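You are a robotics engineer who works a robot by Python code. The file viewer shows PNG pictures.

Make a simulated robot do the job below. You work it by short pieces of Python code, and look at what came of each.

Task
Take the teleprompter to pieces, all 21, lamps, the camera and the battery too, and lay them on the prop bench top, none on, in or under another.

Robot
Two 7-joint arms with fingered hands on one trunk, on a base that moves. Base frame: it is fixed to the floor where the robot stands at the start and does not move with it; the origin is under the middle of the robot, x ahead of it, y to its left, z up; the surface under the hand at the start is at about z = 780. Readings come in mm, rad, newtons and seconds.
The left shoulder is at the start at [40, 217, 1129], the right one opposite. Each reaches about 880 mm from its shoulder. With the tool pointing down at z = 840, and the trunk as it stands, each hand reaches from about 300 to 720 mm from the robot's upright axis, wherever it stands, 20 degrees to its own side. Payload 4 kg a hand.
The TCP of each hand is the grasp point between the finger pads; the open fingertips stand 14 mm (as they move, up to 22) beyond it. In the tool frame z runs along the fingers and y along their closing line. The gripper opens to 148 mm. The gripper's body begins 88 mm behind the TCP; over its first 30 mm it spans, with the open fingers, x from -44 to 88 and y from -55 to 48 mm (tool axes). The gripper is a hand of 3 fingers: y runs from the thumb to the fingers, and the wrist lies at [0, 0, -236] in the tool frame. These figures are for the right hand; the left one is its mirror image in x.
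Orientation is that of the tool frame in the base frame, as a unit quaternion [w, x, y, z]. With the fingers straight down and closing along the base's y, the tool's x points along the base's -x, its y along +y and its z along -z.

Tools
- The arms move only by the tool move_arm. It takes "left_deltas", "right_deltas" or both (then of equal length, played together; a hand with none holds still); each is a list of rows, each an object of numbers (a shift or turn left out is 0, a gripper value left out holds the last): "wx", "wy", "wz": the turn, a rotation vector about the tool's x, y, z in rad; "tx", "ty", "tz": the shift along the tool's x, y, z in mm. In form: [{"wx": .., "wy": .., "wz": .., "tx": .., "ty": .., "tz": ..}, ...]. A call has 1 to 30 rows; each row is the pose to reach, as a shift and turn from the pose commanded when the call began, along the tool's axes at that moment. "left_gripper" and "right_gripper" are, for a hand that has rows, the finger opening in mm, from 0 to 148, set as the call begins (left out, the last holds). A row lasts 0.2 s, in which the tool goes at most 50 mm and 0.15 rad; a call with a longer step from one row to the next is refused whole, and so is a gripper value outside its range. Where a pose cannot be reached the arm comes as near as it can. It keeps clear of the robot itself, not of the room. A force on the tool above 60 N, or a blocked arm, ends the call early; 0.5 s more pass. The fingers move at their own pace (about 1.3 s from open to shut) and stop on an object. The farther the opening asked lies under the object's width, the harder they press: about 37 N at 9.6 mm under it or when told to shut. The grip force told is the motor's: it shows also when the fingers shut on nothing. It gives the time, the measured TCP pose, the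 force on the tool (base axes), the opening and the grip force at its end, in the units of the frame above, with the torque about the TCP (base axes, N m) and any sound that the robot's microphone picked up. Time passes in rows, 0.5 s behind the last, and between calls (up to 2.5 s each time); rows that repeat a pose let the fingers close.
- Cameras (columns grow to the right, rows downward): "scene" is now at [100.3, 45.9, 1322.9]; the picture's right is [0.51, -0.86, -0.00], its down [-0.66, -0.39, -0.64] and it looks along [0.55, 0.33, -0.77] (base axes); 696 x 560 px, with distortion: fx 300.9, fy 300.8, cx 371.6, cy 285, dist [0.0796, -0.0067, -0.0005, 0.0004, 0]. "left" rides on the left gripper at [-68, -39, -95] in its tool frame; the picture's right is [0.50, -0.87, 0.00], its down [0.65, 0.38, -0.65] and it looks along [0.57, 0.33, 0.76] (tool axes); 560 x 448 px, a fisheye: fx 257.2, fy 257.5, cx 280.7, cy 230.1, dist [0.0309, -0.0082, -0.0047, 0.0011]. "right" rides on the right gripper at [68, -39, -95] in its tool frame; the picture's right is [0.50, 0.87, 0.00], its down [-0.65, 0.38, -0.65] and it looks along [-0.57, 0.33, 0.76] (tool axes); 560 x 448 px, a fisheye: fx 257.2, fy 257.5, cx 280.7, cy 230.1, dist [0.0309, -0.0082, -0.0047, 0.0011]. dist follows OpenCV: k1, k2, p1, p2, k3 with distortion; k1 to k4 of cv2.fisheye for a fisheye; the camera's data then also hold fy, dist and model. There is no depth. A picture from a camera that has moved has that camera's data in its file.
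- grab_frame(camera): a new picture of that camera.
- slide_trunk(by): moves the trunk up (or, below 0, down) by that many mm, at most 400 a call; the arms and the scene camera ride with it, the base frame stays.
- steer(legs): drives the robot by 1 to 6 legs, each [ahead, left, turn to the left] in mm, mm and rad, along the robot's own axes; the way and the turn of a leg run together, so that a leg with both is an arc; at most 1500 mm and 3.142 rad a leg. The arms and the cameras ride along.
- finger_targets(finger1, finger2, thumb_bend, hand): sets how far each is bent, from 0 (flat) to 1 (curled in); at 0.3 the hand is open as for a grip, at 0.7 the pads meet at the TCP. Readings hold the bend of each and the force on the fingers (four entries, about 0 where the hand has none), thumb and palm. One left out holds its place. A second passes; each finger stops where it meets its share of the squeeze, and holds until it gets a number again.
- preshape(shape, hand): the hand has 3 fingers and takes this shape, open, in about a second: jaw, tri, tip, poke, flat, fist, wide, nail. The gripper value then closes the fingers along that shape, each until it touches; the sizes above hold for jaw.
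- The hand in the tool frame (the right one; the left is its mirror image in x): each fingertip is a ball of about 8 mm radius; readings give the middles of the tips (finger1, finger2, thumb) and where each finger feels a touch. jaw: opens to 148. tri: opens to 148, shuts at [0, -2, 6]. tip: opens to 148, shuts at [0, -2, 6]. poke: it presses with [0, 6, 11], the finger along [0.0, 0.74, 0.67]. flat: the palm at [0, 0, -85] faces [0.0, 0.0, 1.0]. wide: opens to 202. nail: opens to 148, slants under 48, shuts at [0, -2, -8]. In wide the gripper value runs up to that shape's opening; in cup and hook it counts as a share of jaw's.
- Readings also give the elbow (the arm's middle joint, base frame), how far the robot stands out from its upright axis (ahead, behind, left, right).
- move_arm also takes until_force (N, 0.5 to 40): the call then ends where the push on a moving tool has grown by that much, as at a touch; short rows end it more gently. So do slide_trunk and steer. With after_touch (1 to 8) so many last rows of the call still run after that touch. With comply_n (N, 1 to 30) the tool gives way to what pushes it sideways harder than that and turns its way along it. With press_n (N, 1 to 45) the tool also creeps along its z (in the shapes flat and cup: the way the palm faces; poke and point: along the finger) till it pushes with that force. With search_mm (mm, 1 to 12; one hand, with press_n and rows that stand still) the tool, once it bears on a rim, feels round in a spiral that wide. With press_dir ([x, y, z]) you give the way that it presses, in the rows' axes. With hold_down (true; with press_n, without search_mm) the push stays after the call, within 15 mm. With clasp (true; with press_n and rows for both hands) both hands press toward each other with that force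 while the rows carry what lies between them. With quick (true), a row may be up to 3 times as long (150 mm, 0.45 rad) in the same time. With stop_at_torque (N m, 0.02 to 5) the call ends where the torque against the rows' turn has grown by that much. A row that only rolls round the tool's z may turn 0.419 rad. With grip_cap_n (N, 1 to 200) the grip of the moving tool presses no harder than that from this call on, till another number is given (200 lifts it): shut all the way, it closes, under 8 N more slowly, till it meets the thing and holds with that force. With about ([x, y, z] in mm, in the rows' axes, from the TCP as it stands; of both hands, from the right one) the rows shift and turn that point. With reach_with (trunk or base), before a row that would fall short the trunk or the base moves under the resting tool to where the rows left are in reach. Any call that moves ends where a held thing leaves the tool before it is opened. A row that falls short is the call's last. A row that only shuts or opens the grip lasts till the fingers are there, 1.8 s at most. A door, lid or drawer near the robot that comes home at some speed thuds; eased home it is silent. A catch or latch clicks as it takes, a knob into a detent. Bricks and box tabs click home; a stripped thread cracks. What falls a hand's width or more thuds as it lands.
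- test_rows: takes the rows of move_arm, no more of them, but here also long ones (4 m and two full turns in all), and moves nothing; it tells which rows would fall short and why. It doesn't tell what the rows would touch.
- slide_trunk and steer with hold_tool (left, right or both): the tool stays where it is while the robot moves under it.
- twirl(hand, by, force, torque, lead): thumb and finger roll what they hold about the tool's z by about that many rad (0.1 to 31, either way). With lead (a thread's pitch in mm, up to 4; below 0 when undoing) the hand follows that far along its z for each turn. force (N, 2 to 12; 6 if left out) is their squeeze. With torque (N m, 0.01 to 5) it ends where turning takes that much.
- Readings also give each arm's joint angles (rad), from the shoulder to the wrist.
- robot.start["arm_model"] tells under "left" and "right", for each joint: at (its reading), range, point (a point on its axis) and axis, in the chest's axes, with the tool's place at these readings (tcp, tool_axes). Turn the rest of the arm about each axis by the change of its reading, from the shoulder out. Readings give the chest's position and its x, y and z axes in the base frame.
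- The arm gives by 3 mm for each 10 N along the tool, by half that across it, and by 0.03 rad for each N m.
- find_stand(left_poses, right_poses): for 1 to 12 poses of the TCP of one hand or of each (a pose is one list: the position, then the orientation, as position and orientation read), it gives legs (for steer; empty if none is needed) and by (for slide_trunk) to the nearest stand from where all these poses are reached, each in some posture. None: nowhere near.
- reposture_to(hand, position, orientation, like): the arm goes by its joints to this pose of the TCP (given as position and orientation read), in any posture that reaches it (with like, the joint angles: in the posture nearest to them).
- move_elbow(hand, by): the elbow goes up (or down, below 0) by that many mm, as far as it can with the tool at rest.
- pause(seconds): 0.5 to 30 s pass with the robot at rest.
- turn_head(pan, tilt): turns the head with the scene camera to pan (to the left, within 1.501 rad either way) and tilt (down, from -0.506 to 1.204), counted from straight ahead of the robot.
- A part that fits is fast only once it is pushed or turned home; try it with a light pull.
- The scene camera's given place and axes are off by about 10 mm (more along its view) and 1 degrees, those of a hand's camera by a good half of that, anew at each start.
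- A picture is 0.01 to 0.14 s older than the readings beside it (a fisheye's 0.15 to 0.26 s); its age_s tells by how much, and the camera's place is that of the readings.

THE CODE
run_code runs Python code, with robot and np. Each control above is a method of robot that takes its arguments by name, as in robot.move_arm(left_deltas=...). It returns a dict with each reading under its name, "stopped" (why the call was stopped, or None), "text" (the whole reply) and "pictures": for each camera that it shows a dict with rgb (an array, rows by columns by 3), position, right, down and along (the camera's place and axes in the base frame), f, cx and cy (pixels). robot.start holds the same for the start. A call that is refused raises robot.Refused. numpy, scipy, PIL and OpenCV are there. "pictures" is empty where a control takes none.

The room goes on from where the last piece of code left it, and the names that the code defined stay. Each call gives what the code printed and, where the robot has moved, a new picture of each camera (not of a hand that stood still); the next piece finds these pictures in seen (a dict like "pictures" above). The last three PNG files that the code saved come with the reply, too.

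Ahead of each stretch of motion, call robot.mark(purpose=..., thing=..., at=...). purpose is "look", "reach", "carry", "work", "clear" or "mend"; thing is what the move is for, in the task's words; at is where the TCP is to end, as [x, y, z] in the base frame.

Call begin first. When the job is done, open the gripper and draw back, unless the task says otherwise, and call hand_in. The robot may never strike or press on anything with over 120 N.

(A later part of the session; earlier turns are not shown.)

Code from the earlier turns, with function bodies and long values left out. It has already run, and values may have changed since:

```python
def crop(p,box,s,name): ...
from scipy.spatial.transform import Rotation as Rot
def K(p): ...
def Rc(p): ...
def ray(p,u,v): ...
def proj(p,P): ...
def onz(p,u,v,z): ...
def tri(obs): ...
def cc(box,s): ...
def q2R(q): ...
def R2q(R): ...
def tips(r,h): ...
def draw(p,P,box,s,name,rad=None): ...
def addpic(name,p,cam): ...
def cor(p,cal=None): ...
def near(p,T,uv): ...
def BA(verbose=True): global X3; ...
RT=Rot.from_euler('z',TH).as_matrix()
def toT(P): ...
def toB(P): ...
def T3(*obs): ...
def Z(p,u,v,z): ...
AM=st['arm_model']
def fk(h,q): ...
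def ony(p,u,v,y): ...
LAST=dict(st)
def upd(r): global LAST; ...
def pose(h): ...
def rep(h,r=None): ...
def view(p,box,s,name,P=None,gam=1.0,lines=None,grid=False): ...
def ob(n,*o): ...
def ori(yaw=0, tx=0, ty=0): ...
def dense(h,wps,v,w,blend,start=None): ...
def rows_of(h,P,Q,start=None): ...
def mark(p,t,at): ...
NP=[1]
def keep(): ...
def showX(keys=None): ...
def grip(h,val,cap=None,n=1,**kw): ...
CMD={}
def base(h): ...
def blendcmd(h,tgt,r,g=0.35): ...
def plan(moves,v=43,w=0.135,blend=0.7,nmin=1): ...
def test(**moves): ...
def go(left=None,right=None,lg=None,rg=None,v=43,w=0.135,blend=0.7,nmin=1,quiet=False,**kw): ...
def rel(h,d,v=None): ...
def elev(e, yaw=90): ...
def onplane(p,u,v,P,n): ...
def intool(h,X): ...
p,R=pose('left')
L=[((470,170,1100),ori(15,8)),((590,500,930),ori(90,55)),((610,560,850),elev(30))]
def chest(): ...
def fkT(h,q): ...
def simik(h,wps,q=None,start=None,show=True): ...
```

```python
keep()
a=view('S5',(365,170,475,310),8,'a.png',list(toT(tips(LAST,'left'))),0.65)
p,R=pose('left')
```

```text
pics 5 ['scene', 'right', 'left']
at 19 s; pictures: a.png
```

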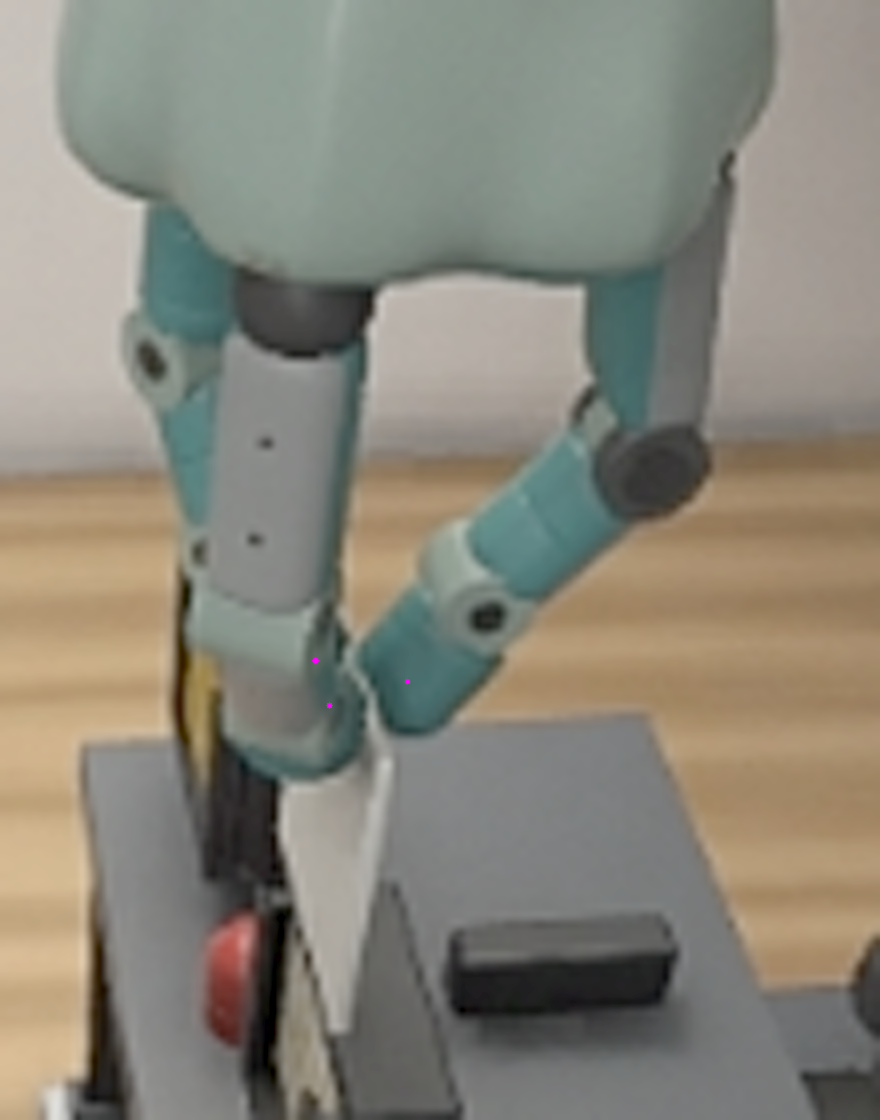

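```python
L=[((480,190,1090),ori(8,8)),((612,570,880),ori(35,58)),((622,585,825),elev(25,35),25),((622,585,806),elev(25,35),10)]
simik('left',L)
r=test(left=L)
if 'every row' in r['text']:
    mark('carry','white lamp gel',L[-1][0])
    r=go(left=L)
```

```text
err 0.0 q [0.78, 0.99, -0.89, 0.87, -1.03, 1.31, -2.02] margin [0.98, 0.39, 1.11, 0.59, 0.92, 0.76, 0.98] elbow [245.9 675.  986.4] minY 347 minZ 986
20 rows: ['every row is in reach']
left p [624.  585.2 805. ] z [0.52, -0.741, -0.425] y [-0.245, 0.348, -0.905] F [-0.8 -0.7  1. ] open 4.3 grip 9.7 stop None
   elbow [239.8 680.5 984. ] q [0.752, 0.991, -0.829, 0.908, -1.075, 1.299, -1.99] ff [0.1, 0.0, 0.0, 0.0, 9.4, 0.0] t 24.7
   >> left_touch: [-, -, [0.0, -4.6, 5.3]]
at 25 s; pictures: scene, left
```

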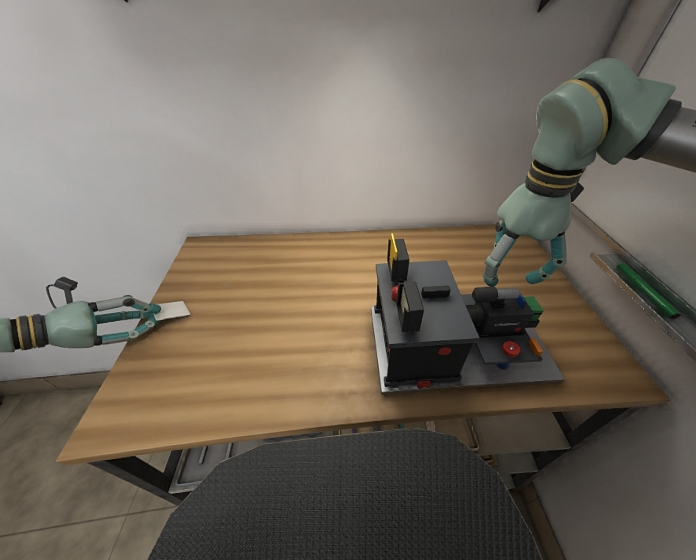

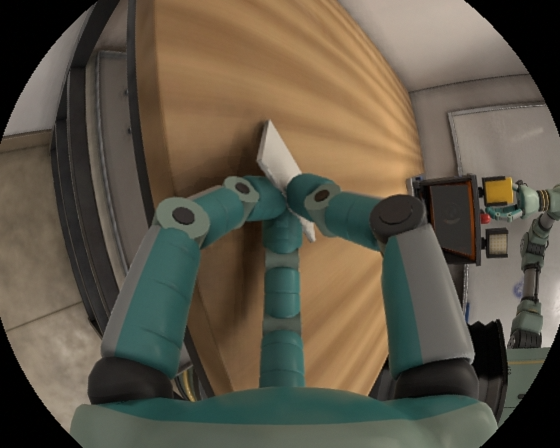

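```python
keep()
c=view('L6',(395,150,555,290),8,'c.png',None,0.55)
p,R=base('left')
mark('clear','white lamp gel',p-R[:,2]*30)
r=go(left=[(p,R),(p-R[:,2]*25+[0,0,-4],R,8)],lg=16,blend=0.4,nmin=4,quiet=True)
p,R=base('left')
mark('reach','yellow lamp gel',(562,71,1050))
L=[(p+[-10,5,70],R),((562,200,1075),ori(8,8)),((562,72,1075),ori(0)),((562,71.5,1045),ori(0),20)]
simik('left',L)
r=test(left=L)
if 'every row' in r['text']: r=go(left=L,lg=28)
```

```text
pics 6 ['scene', 'right', 'left']
err 0.0 q [1.88, -0.13, -1.59, 0.97, -1.99, 2.09, -1.16] margin [1.05, 0.27, 0.97, 0.77, 0.87, 0.74, 0.96] elbow [ 416.8  306.6 1238.9] minY 305 minZ 990
19 rows: ['every row is in reach']
left p [ 563.2   70.7 1046. ] z [-0.004, -0.001, -1.0] y [0.002, 1.0, -0.001] F [-1.  -0.2  0. ] open 27.7 grip 0.1 stop None
   elbow [ 413.   308.8 1246.8] q [1.899, -0.12, -1.609, 0.995, -1.953, 2.07, -1.141] ff [0.1, 0.0, 0.0, 0.1, 0.0, 0.0] t 31.6
at 32 s; pictures: scene, left, c.png
```

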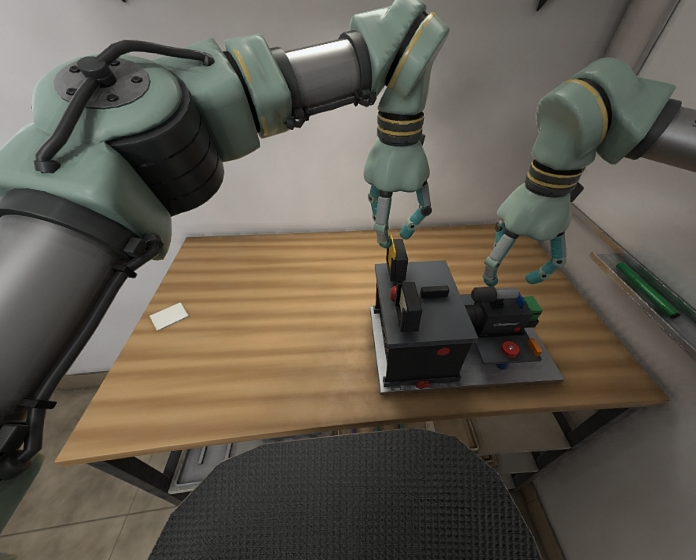

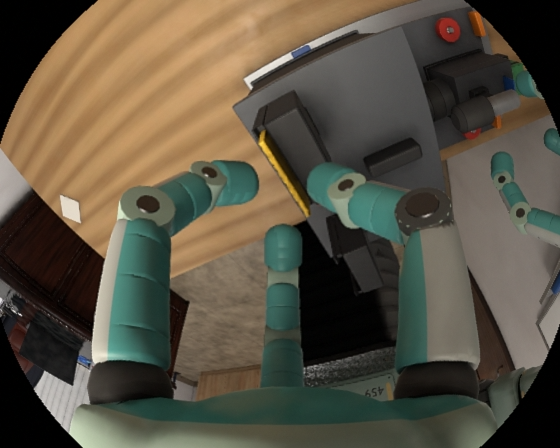

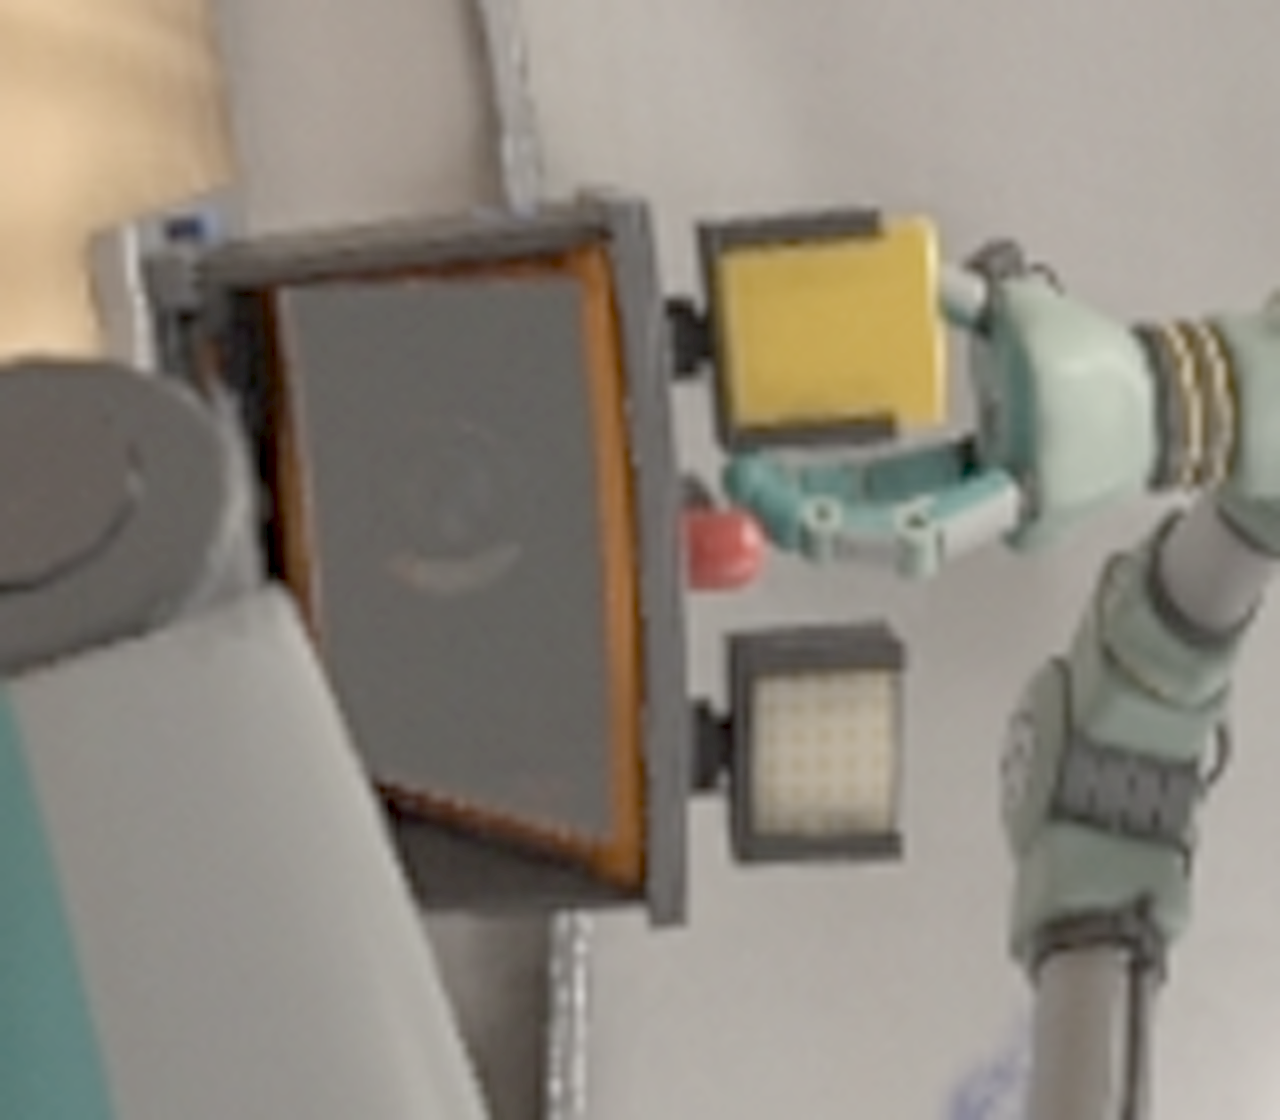

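```python
keep()
PP=[toT(v) for v in X3.values()]
c=view('L7',(215,20,400,300),4,'c.png',PP,0.65)
print(Z('L7',262,137,1021),Z('L7',308,216,1021))
print([Z('S7',*uv,783) for uv in [(149,317),(181,303),(188,316),(157,331)]])
print(base('left')[0])
```

```text
pics 7 ['scene', 'right', 'left']
[ 590.7   67.  1021. ] [ 535.    69.6 1021. ]
[array([633.6, 602.5, 783. ]), array([670.8, 548.7, 783. ]), array([628.3, 520.6, 783. ]), array([591.5, 570.9, 783. ])]
[ 562.4   71.2 1045.3]
at 32 s; pictures: c.png
```

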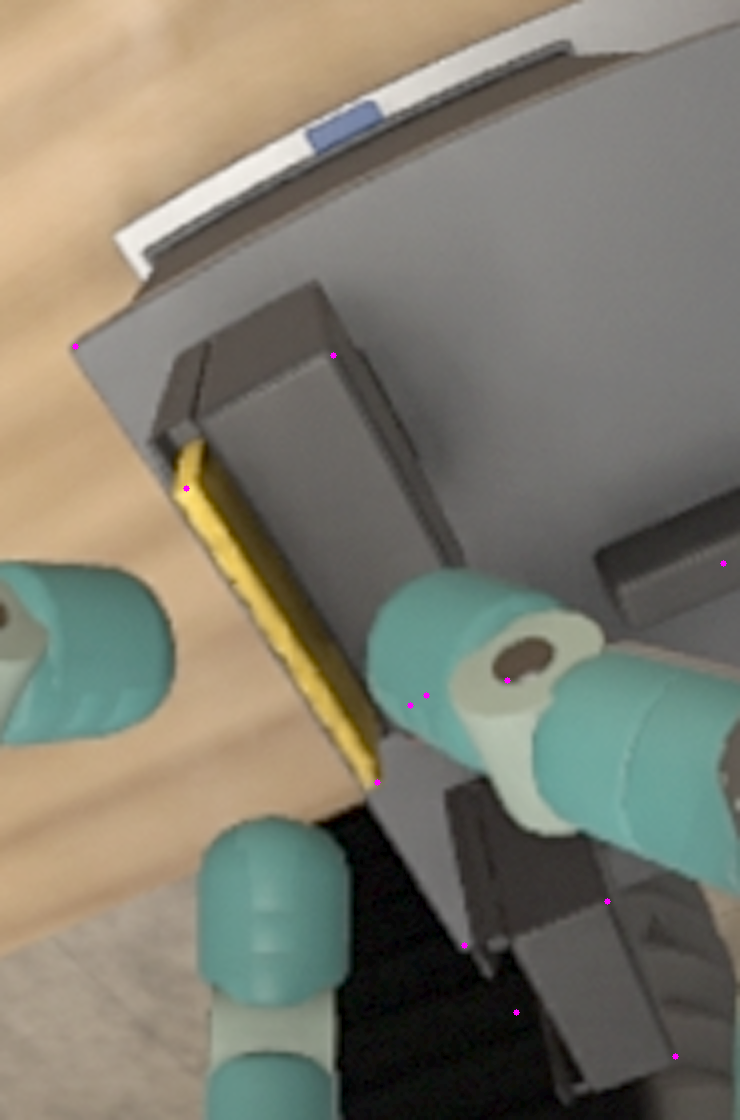

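```python
mark('reach','yellow lamp gel',(562,71.7,1023.5))
r=go(left=[((562,71.7,1023.5),ori(0))],v=14,blend=0.5)
r=grip('left',0,cap=10)
if r['left_opening']<8 and r['left_finger forces'][4]>4:
    mark('carry','yellow lamp gel',(562,72,1090))
    r=go(left=[rel('left',(0,0,15),8),rel('left',(0,0,66),18)])
```

```text
left p [ 562.4   72.  1023.6] z [0.002, -0.0, -1.0] y [-0.0, 1.0, -0.0] F [-0.5  0.8 -0.2] open 27.7 grip 0.1 stop None
   elbow [ 420.9  316.6 1230.1] q [1.857, -0.105, -1.607, 1.052, -1.969, 2.025, -1.08] ff [0.1, 0.0, 0.0, 0.0, 0.0, 0.0] t 33.0
left p [ 562.7   71.3 1023.3] z [0.002, -0.0, -1.0] y [0.002, 1.0, -0.0] F [-0.3 -1.  -0.2] open 5.1 grip 10.4 stop None
   elbow [ 420.2  317.1 1231.6] q [1.857, -0.105, -1.609, 1.049, -1.969, 2.025, -1.082] ff [6.0, 7.1, 0.0, 0.0, 9.1, 0.0] t 34.5
   >> left_touch: [[-4.1, 1.7, 4.4], [4.5, 0.9, 5.1], [-0.1, -3.7, 6.1]]
   tips [[-6.9, 5.2, 3.6], [5.9, 4.9, 5.2], [-0.5, -9.7, 5.8]]
left p [ 563.1   72.3 1090.7] z [0.002, -0.0, -1.0] y [-0.0, 1.0, -0.0] F [ 0.   0.  -0.4] open 4.2 grip 9.7 stop None
   elbow [ 401.6  297.2 1274.1] q [1.991, -0.152, -1.637, 0.894, -1.906, 2.138, -1.243] ff [8.1, 9.3, 0.1, 0.0, 10.4, 0.0] t 36.3
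   >> left_touch: [[-3.5, 0.7, 4.8], [2.8, 1.5, 4.6], [0.4, -4.0, 5.6]]
at 36 s; pictures: scene, left
```

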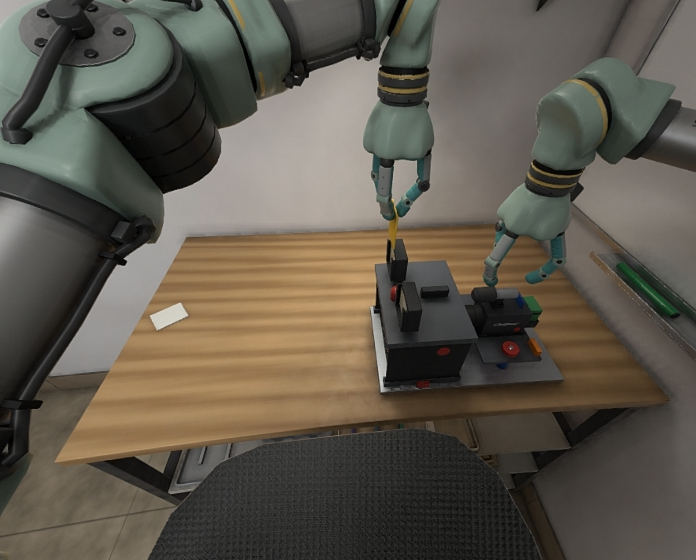

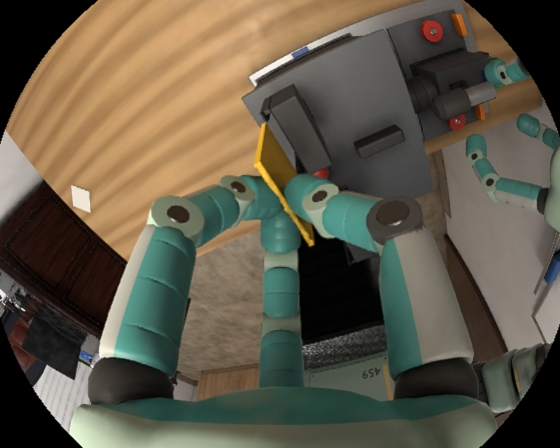

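```python
def run(h,W,g=None,**kw):
    r=test(**{h:W})
    assert 'every row' in r['text'], r['text']
    return go(**{h:W,('lg' if h=='left' else 'rg'):g},**kw)
L=[((560,190,1090),ori(8,8)),((525,570,880),ori(35,58)),((530,585,825),elev(25,35),25),((530,585,806),elev(25,35),10)]
mark('carry','yellow lamp gel',L[-1][0])
r=run('left',L)
p,R=base('left')
mark('clear','yellow lamp gel',p-R[:,2]*25)
r=go(left=[(p,R),(p-R[:,2]*25+[0,0,-4],R,8)],lg=16,blend=0.4,nmin=4,quiet=True)
p,R=base('left')
mark('reach','near lamp',(446.5,62,1035))
r=run('left',[(p+[-10,5,70],R),((447,190,1065),ori(8,8)),((446.5,62,1062),ori(0)),((446.5,62,1035),ori(0),20)],g=56)
```

```text
20 rows: ['every row is in reach']
left p [529.1 584.1 805.5] z [0.517, -0.744, -0.424] y [-0.243, 0.347, -0.906] F [0.2 0.3 0.6] open 4.5 grip 10.1 stop None
   elbow [ 151.7  731.5 1028.4] q [0.49, 1.286, -0.895, 1.344, -0.668, 1.009, -2.046] ff [0.1, 0.0, 0.1, 0.0, 10.4, 0.1] t 41.6
   >> left_touch: [-, -, [-0.3, -3.8, 5.5]]
19 rows: ['every row is in reach']
left p [ 445.3   61.5 1035.8] z [-0.0, -0.002, -1.0] y [0.002, 1.0, -0.002] F [-0.2  1.2  0.8] open 56.2 grip 0.1 stop None
   elbow [ 423.6  338.4 1231. ] q [1.836, -0.044, -1.435, 1.539, -2.025, 2.093, -0.661] ff [0.1, 0.0, 0.0, 0.0, 0.0, 0.0] t 48.3
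at 48 s; pictures: scene, left
```

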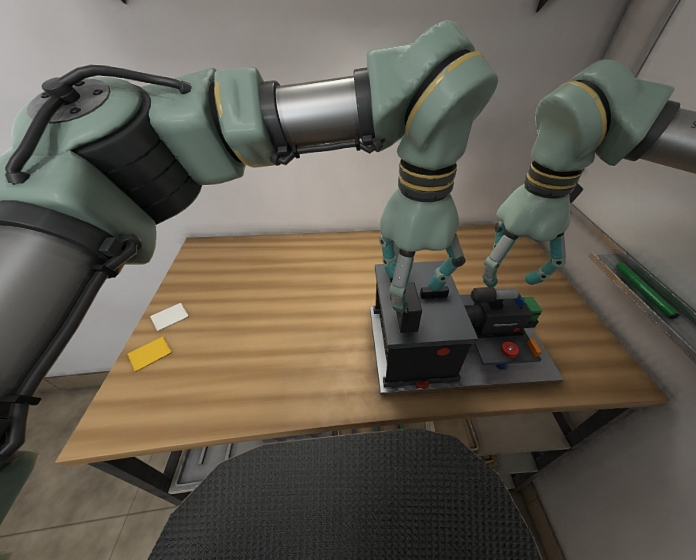

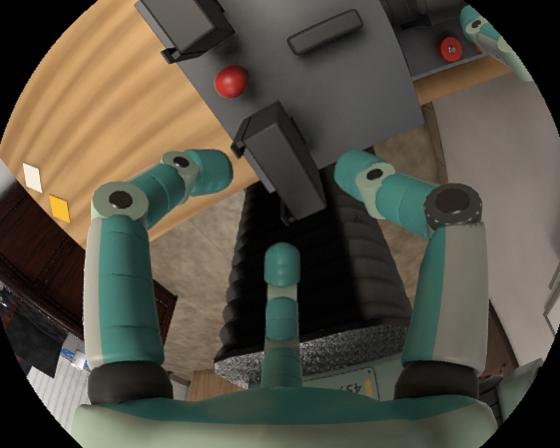

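```python
keep()
mark('reach','near lamp',(446.5,67,998))
r=go(left=[((446.5,67,1027),ori(0),12),((446.5,67,998),ori(0))],v=14,blend=0.5)
r=grip('left',0,cap=15)
```

```text
pics 8 ['scene', 'right', 'left']
left p [445.9  68.  997.7] z [-0.0, -0.002, -1.0] y [-0.002, 1.0, -0.002] F [-0.2  0.3  0.3] open 56.2 grip 0.1 stop None
   elbow [ 429.4  347.8 1201. ] q [1.763, -0.019, -1.452, 1.6, -2.073, 2.061, -0.618] ff [0.0, 0.0, 0.1, 0.0, 0.0, 0.0] t 49.9
left p [446.3  68.4 997.3] z [-0.002, 0.0, -1.0] y [-0.0, 1.0, 0.0] F [-0.4  0.8  0.4] open 37.8 grip 0.1 stop None
   elbow [ 430.9  345.9 1201.2] q [1.763, -0.019, -1.454, 1.599, -2.073, 2.061, -0.62] ff [0.2, 0.3, 0.0, 0.0, 0.1, 0.1] t 51.4
   >> left_touch: [-, [23.9, 5.0, 3.5], -]
   tips [[-19.2, 10.7, 5.5], [16.5, 9.8, 6.3], [0.5, -31.9, 6.3]]
at 51 s; pictures: scene, left
```

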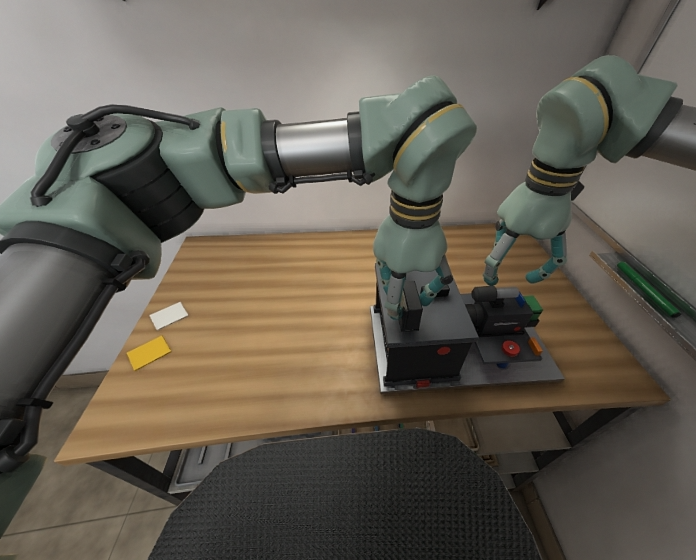

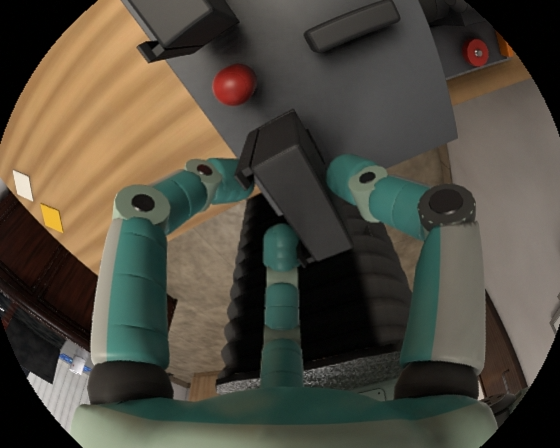

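```python
r=grip('left',0,cap=15,n=2)
```

```text
left p [446.1  68.7 997.9] z [-0.002, 0.0, -1.0] y [-0.0, 1.0, 0.0] F [0.2 2.6 1.1] open 22.3 grip 10.7 stop None
   elbow [ 433.2  348.  1203.2] q [1.763, -0.019, -1.454, 1.6, -2.072, 2.061, -0.62] ff [0.4, 0.8, 0.0, 0.0, 0.3, 0.1] t 52.5
   >> left_touch: [[-22.4, 4.8, -8.3], [23.0, 5.0, -7.2], -]
   tips [[-6.7, 4.8, 7.0], [5.8, 5.2, 7.2], [0.5, -31.9, 6.3]]
at 52 s; pictures: scene, left
```

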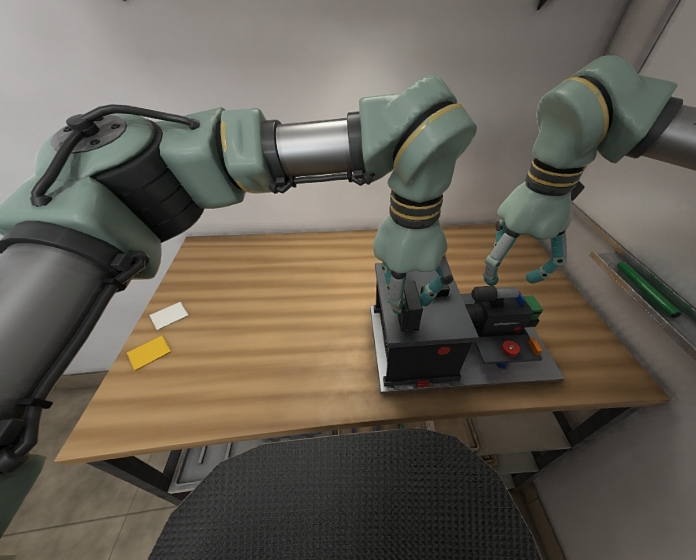

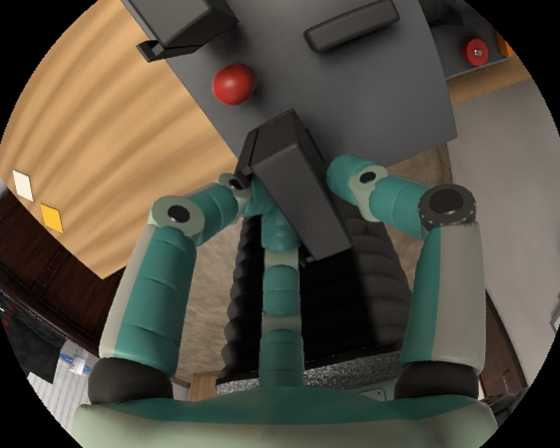

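```python
mark('carry','near lamp',(446,68,1035))
r=go(left=[rel('left',(0,0,36),6)],blend=0.4,until_force=12)
print(r['left_fingertips'])
```

```text
left p [ 448.2   66.1 1034.2] z [-0.002, 0.0, -1.0] y [-0.002, 1.0, 0.0] F [ 3.6 -1.1 -4.2] open 21.3 grip 14.7 stop None
   elbow [ 426.2  343.8 1229.1] q [1.84, -0.028, -1.435, 1.552, -2.023, 2.098, -0.667] ff [0.1, 1.3, 0.0, 0.0, 14.6, 0.0] t 54.8
   >> left_touch: [-, [19.8, 4.1, -9.7], [0.2, -24.8, 5.4]]
   >> heard: pop, pop, pop
[[-5.4, 3.1, 5.2], [4.0, 1.8, 6.1], [0.3, -29.8, 4.7]]
at 55 s; pictures: scene, left
```

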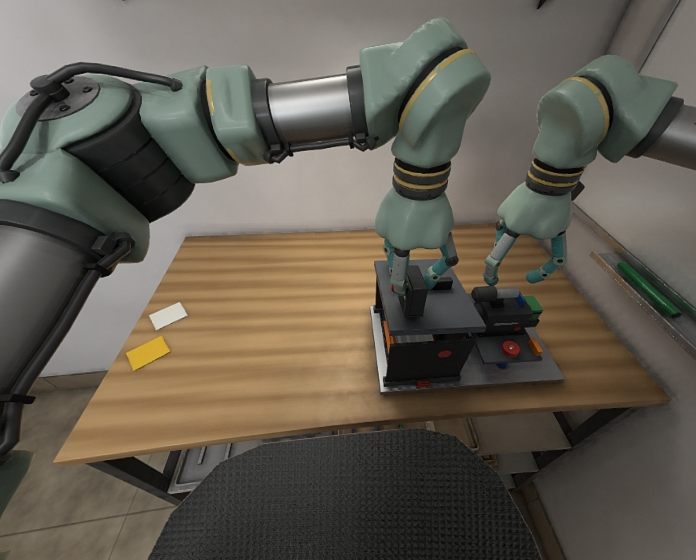

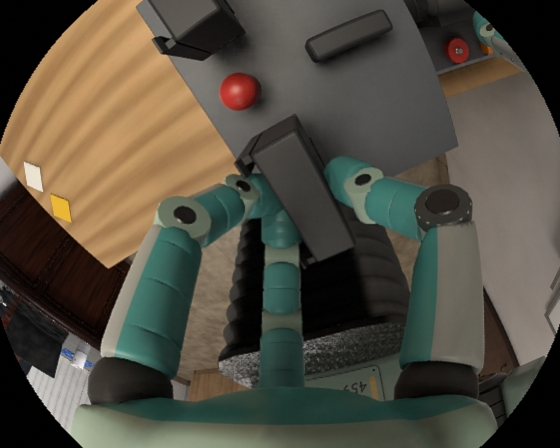

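```python
keep()
r2=robot.grab_frame(camera='right'); print(r2.keys())
addpic('R9',r2['pictures']['right'],'right')
a=view('S9',(355,235,575,405),6,'a.png',None,0.6)
b=view('R9',(110,120,370,420),4,'b.png',None,0.55)
c=view('L9',(130,0,510,280),3,'c.png',None,0.65)
print(LAST['text'])
```

```text
pics 9 ['scene', 'right', 'left']
dict_keys(['stopped', 'text', 'taken', 'pictures'])
time_s: 54.8
left_position: [404.4, 204.2, 1034.2]
left_orientation: [-0.001, -0.161, 0.987, 0.0]
left_force: [3.8, 0.1, -4.2]
left_torque: [0.08, 0.05, 0.04]
left_opening: 21.3
left_gripper_force: 14.7
left_shape: jaw
left_bend: [0.71, 0.71, 0.58]
left_finger forces: [0.1, 1.3, 0.0, 0.0, 14.6, 0.0]
left_fingertips: [[-5.4, 3.1, 5.2], [4.0, 1.8, 6.1], [0.3, -29.8, 4.7]]
left_touch: [-, [19.8, 4.1, -9.7], [0.2, -24.8, 5.4]]
left_joint angles: [1.84, -0.028, -1.435, 1.552, -2.023, 2.098, -0.667]
left_elbow: [295.9, 460.8, 1229.1]
right_position: [518.6, 41.1, 996.0]
right_orientation: [-0.001, 0.811, -0.585, -0.002]
right_force: [0.4, -0.4, -0.3]
right_torque: [-0.01, 0.02, -0.03]
right_opening: 59.5
right_gripper_force: 0.0
right_shape: jaw
right_bend: [0.54, 0.54, 0.54]
right_finger forces: [0.0, 0.1, 0.1, 0.0, 0.0, 0.1]
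right_fingertips: [[31.9, 19.1, 5.5], [-33.2, 19.6, 6.0], [-0.2, -38.1, 6.5]]
right_joint angles: [1.852, 0.927, -1.616, 1.831, -2.077, 2.094, 0.194]
right_elbow: [392.1, -208.5, 1193.2]
left joints allow a turn about the tool's z of: [2.269, -4.189]
trunk travel left (down, up): [-299.0, 206.0]
robot x, y, heading: [-19.1, 171.2, 0.315]
stands out: [547.0, 276.0, 276.0, 562.0]
chest position: [-15.4, 171.8, 1127.4]
chest axes: [[0.9504, 0.3111, -0.0056], [-0.3111, 0.9504, 0.0021], [0.006, -0.0002, 1.0]]
head pan, tilt: [-0.099, 0.798]
heard: pop, pop, pop
at 55 s; pictures: a.png, b.png, c.png
```

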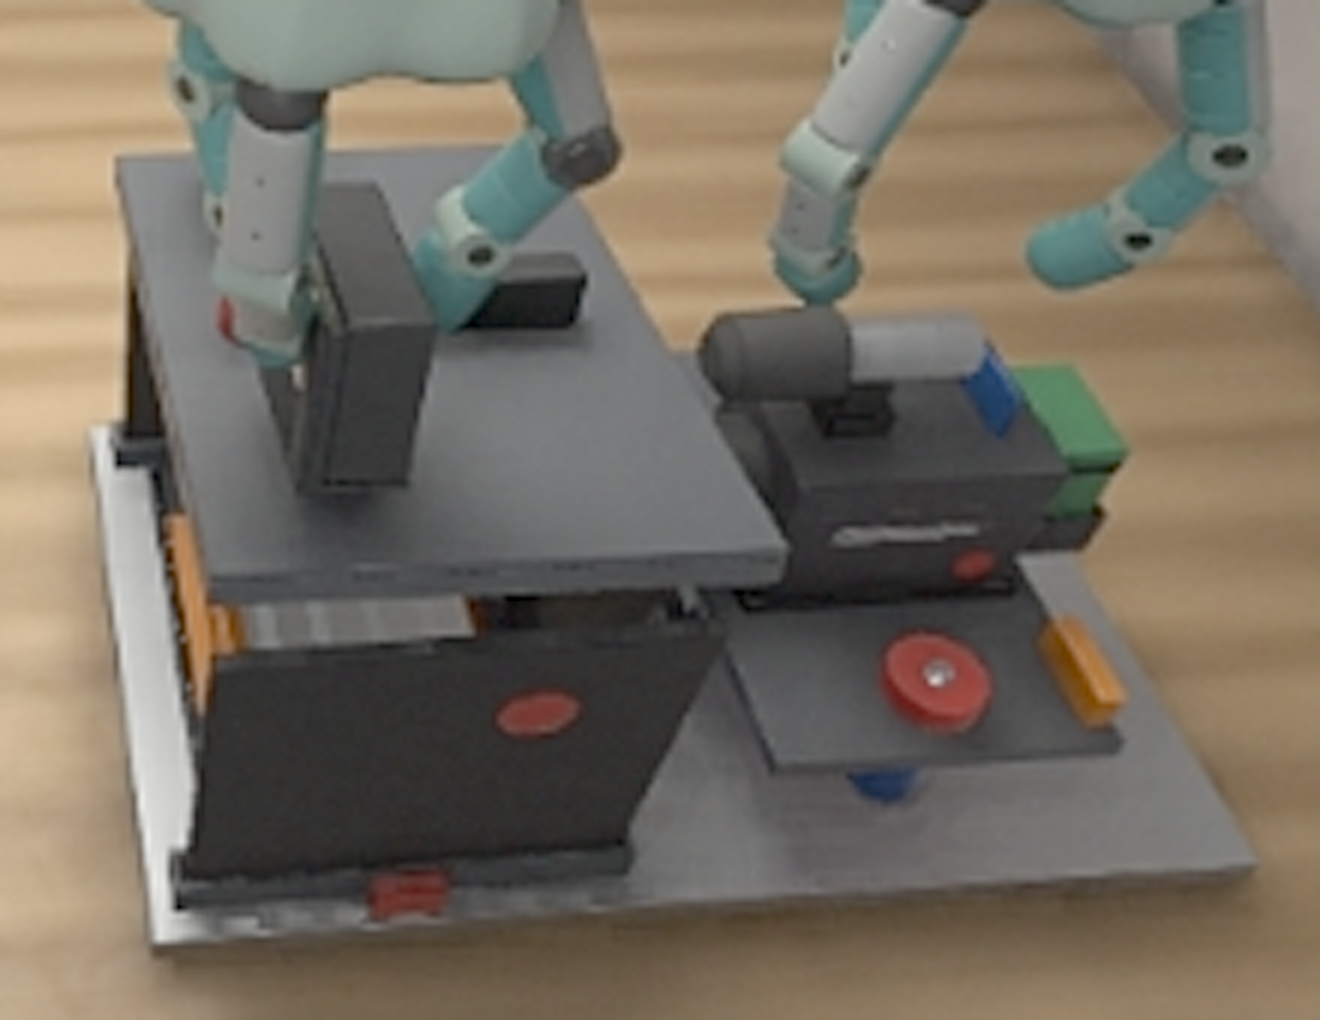

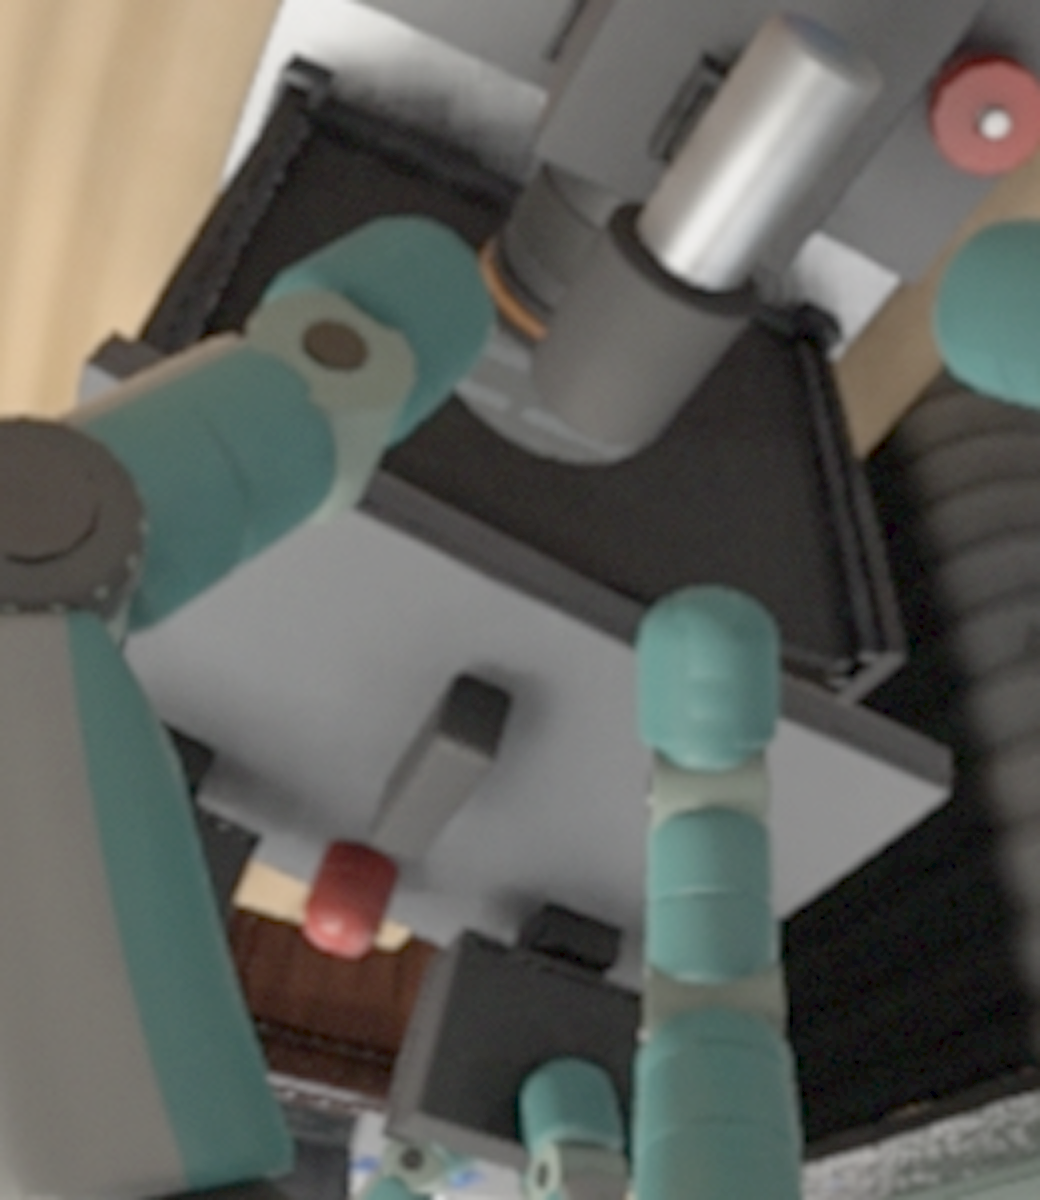

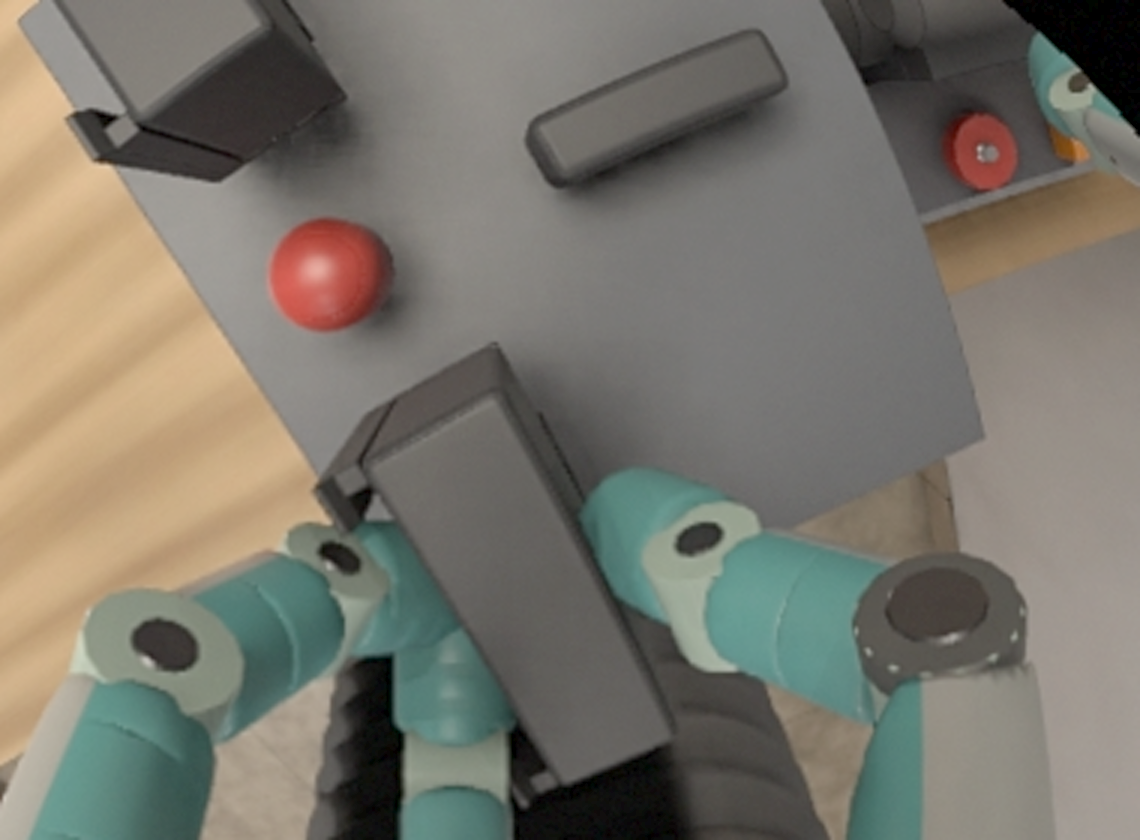

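```python
print('lid near right',T3(('S9',*a(785,548)),('L9',*c(985,437)),('R9',*b(950,787))))
print('lid far left',T3(('S9',*a(117,157)),('L9',*c(20,20))))
print('lid far right',[onplane('R9',*b(80,372),(0,y,0),(0,1,0)) for y in (-53,-56)])
print('lid near left',[onplane('S9',*a(212,578),(0,y,0),(0,1,0)) for y in (95,92)])
print('wall top rear corner',T3(('S9',*a(728,622)),('R9',*b(903,657))))
print('wall top front corner',[onplane('S9',*a(218,658),(0,0,z),(0,0,1)) for z in (930,933)])
print('wall bottom', [onplane('S9',*a(*uv),(0,0,800),(0,0,1)) for uv in [(192,878),(630,845)]])
print('lamp fb',T3(('S9',*a(376,183)),('L9',*c(502,393))), 'nb',T3(('S9',*a(434,320)),('L9',*c(672,738))))
b2=view('R9',(280,240,360,330),12,'b.png',None,0.5)
a2=view('S9',(375,315,485,365),12,'a.png',None,0.5)
c2=view('R9',(120,125,220,235),10,'c.png',None,0.5)
```

```text
lid near right (array([402.3, -54.4, 972.7]), [1.0, 1.1, 0.5])
lid far left (array([596.3,  95.6, 947.7]), [0.8, 0.8])
lid far right [array([594.8, -53. , 947.1]), array([593.8, -56. , 950. ])]
lid near left [array([399.2,  95. , 981.5]), array([412.1,  92. , 963.4])]
wall top rear corner (array([406. , -50.4, 934.7]), [0.4, 0.4])
wall top front corner [array([409.7,  88.7, 930. ]), array([407.7,  89.2, 933. ])]
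wall bottom [array([412.9,  88.6, 800. ]), array([412. , -55.2, 800. ])]
lamp fb (array([ 480.9,   42.2, 1034.8]), [1.2, 1.2]) nb (array([ 422.3,   42.4, 1044.4]), [0.9, 0.9])
at 55 s; pictures: b.png, a.png, c.png
```

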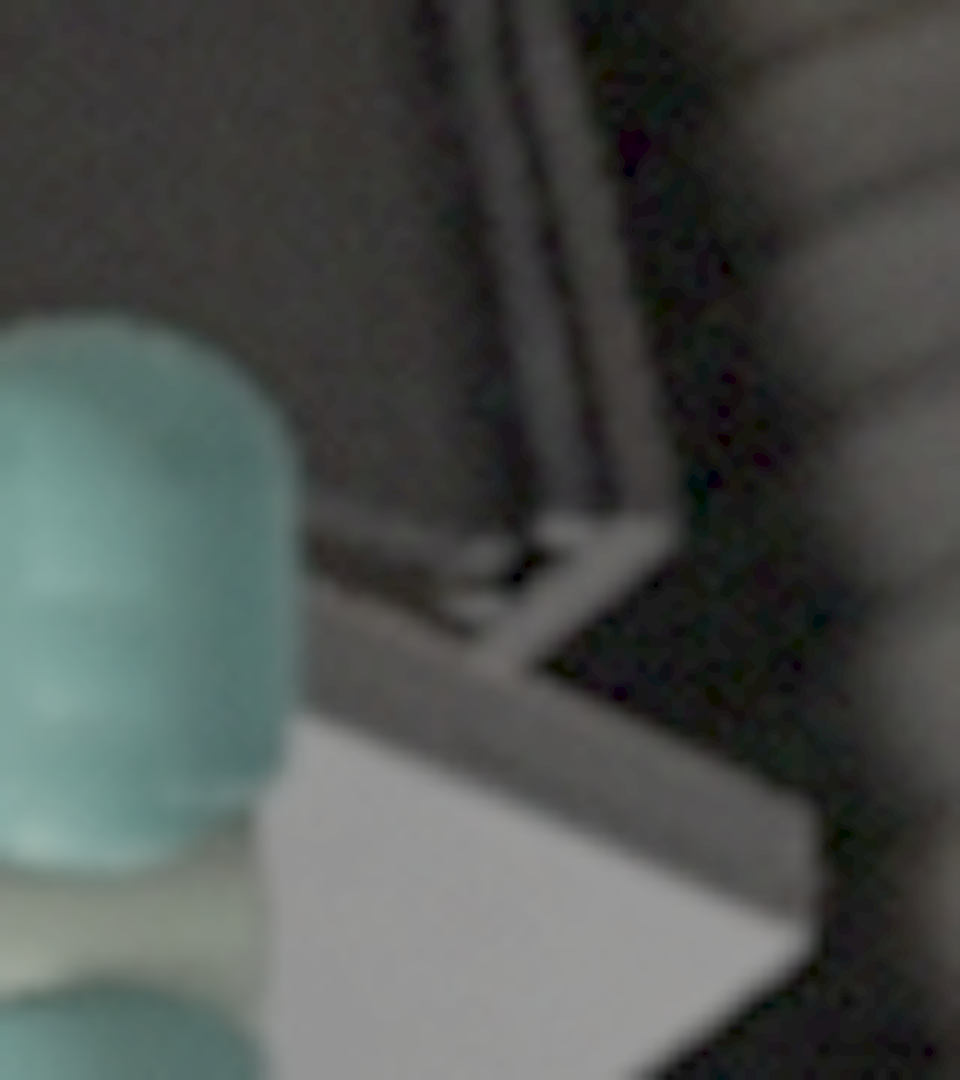

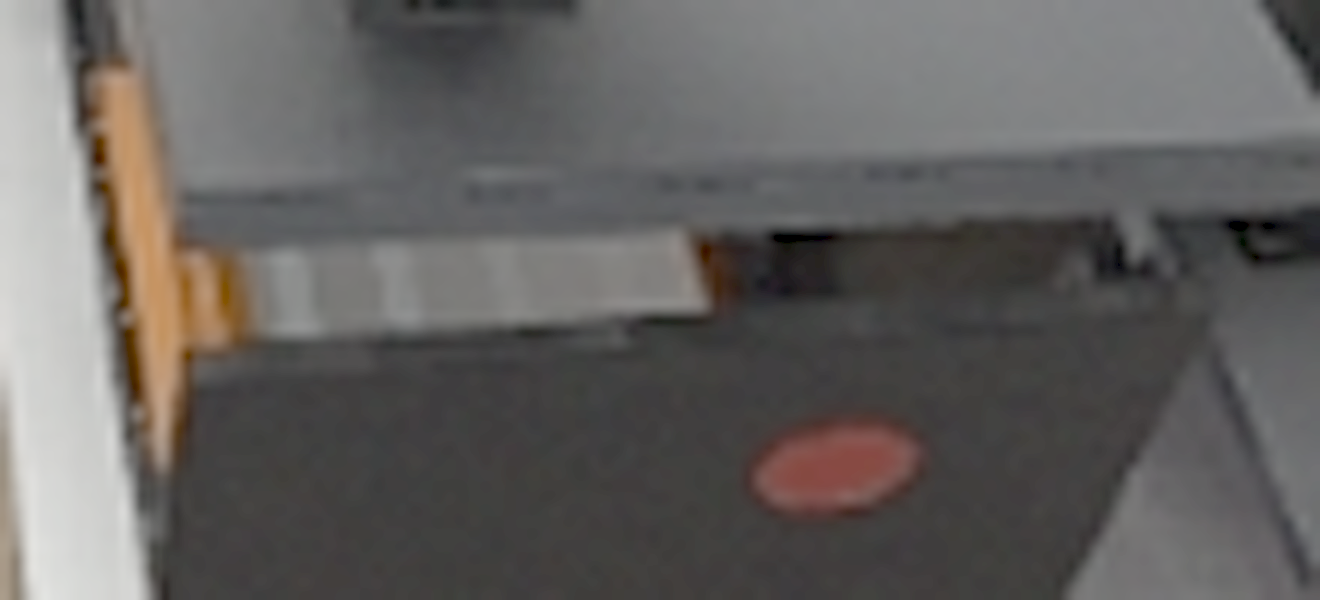

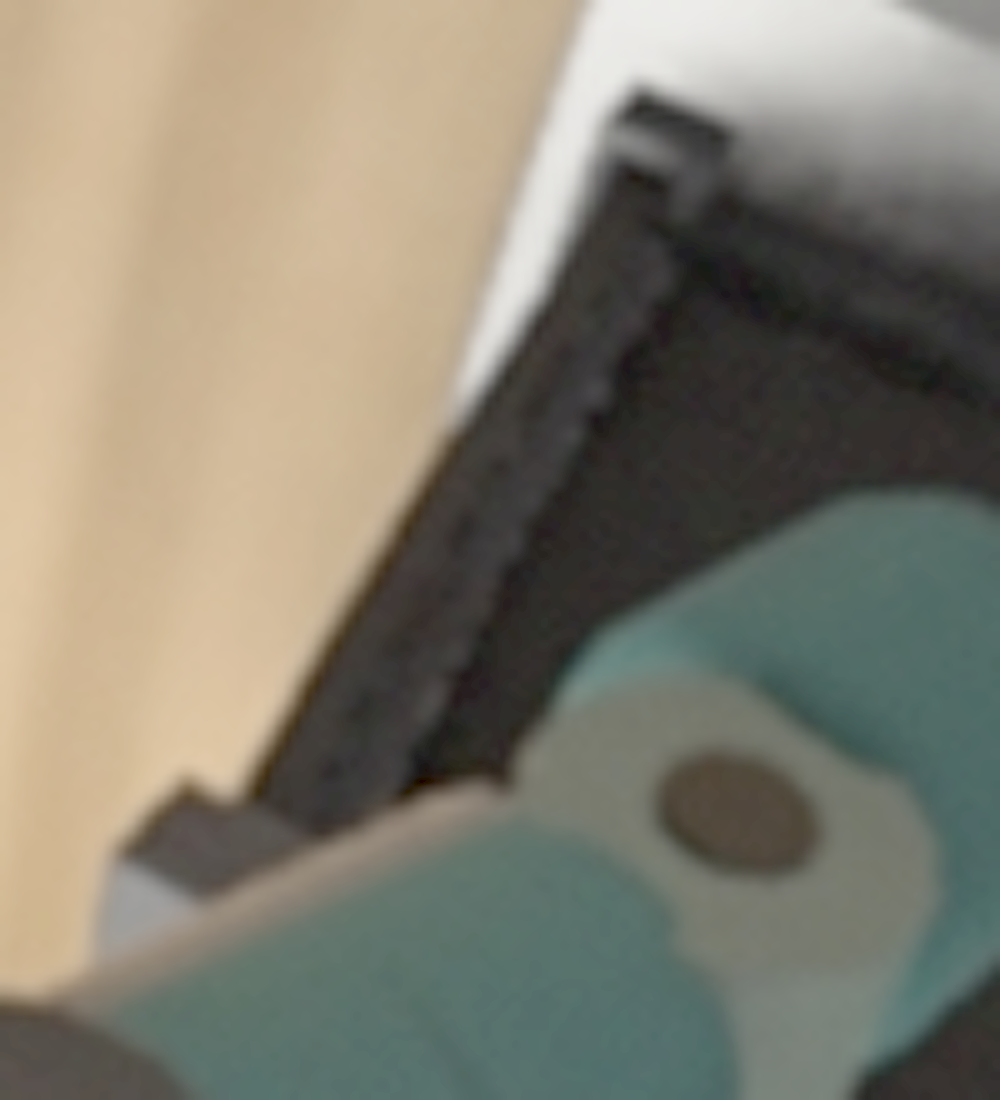

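```python
mark('mend','hood lid',(443,68,998))
r=go(left=[((443.5,68,1008),ori(0),8),((443,68.3,997),ori(0),3)],blend=0.4,until_force=7)
print(r['left_fingertips'],r['left_torque'])
```

```text
left p [443.8  68.4 998.3] z [-0.0, -0.002, -1.0] y [-0.002, 1.0, -0.002] F [0.3 2.6 0. ] open 21.6 grip 14.5 stop None
   elbow [ 430.4  346.2 1203.9] q [1.772, -0.021, -1.461, 1.609, -2.058, 2.047, -0.602] ff [1.0, 1.6, 0.0, 0.1, 13.5, 0.0] t 57.3
   >> left_touch: [[-23.1, 5.3, -8.9], [22.6, 5.1, -8.2], [-0.6, -23.4, 5.3]]
[[-5.4, 3.1, 5.2], [4.0, 1.8, 6.1], [0.0, -28.6, 4.9]] [-0.08, -0.11, 0.02]
at 57 s; pictures: scene, left
```

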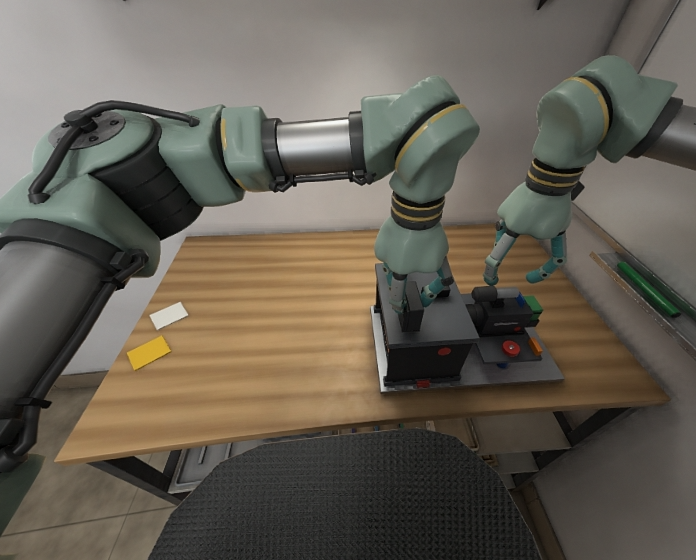

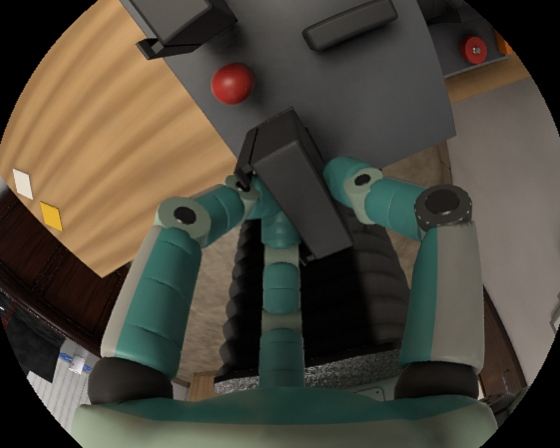

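```python
keep()
def shot(cam):
    r=robot.grab_frame(camera=cam); n=cam[0].upper()+str(NP[0]); addpic(n,r['pictures'][cam],cam); return n
shot('right')
PP=[toT(X3[k]) for k in X3 if k.startswith(('lid','handle','base','lamp'))]
a=view('S10',(355,235,575,405),6,'a.png',PP,0.6)
b=view('R10',(110,120,370,420),4,'b.png',PP,0.55)
c=view('L10',(130,0,510,280),3,'c.png',PP,0.65)
Rr=[((503,-60,1010),ori(90,0,-25)),((503,5,990),ori(90,0,-40))]
simik('right',Rr); r=test(right=Rr)
```

```text
pics 10 ['scene', 'right', 'left']
err 0.0 q [1.41, 0.95, -1.2, 1.84, -1.6, 1.54, 0.41] margin [1.12, 1.32, 0.95, 0.67, 0.79, 0.77, 2.59] elbow [ 306.2 -331.8 1100. ] minY -336 minZ 1100
8 rows: ['every row is in reach']
at 57 s; pictures: scene, a.png, b.png, c.png
```

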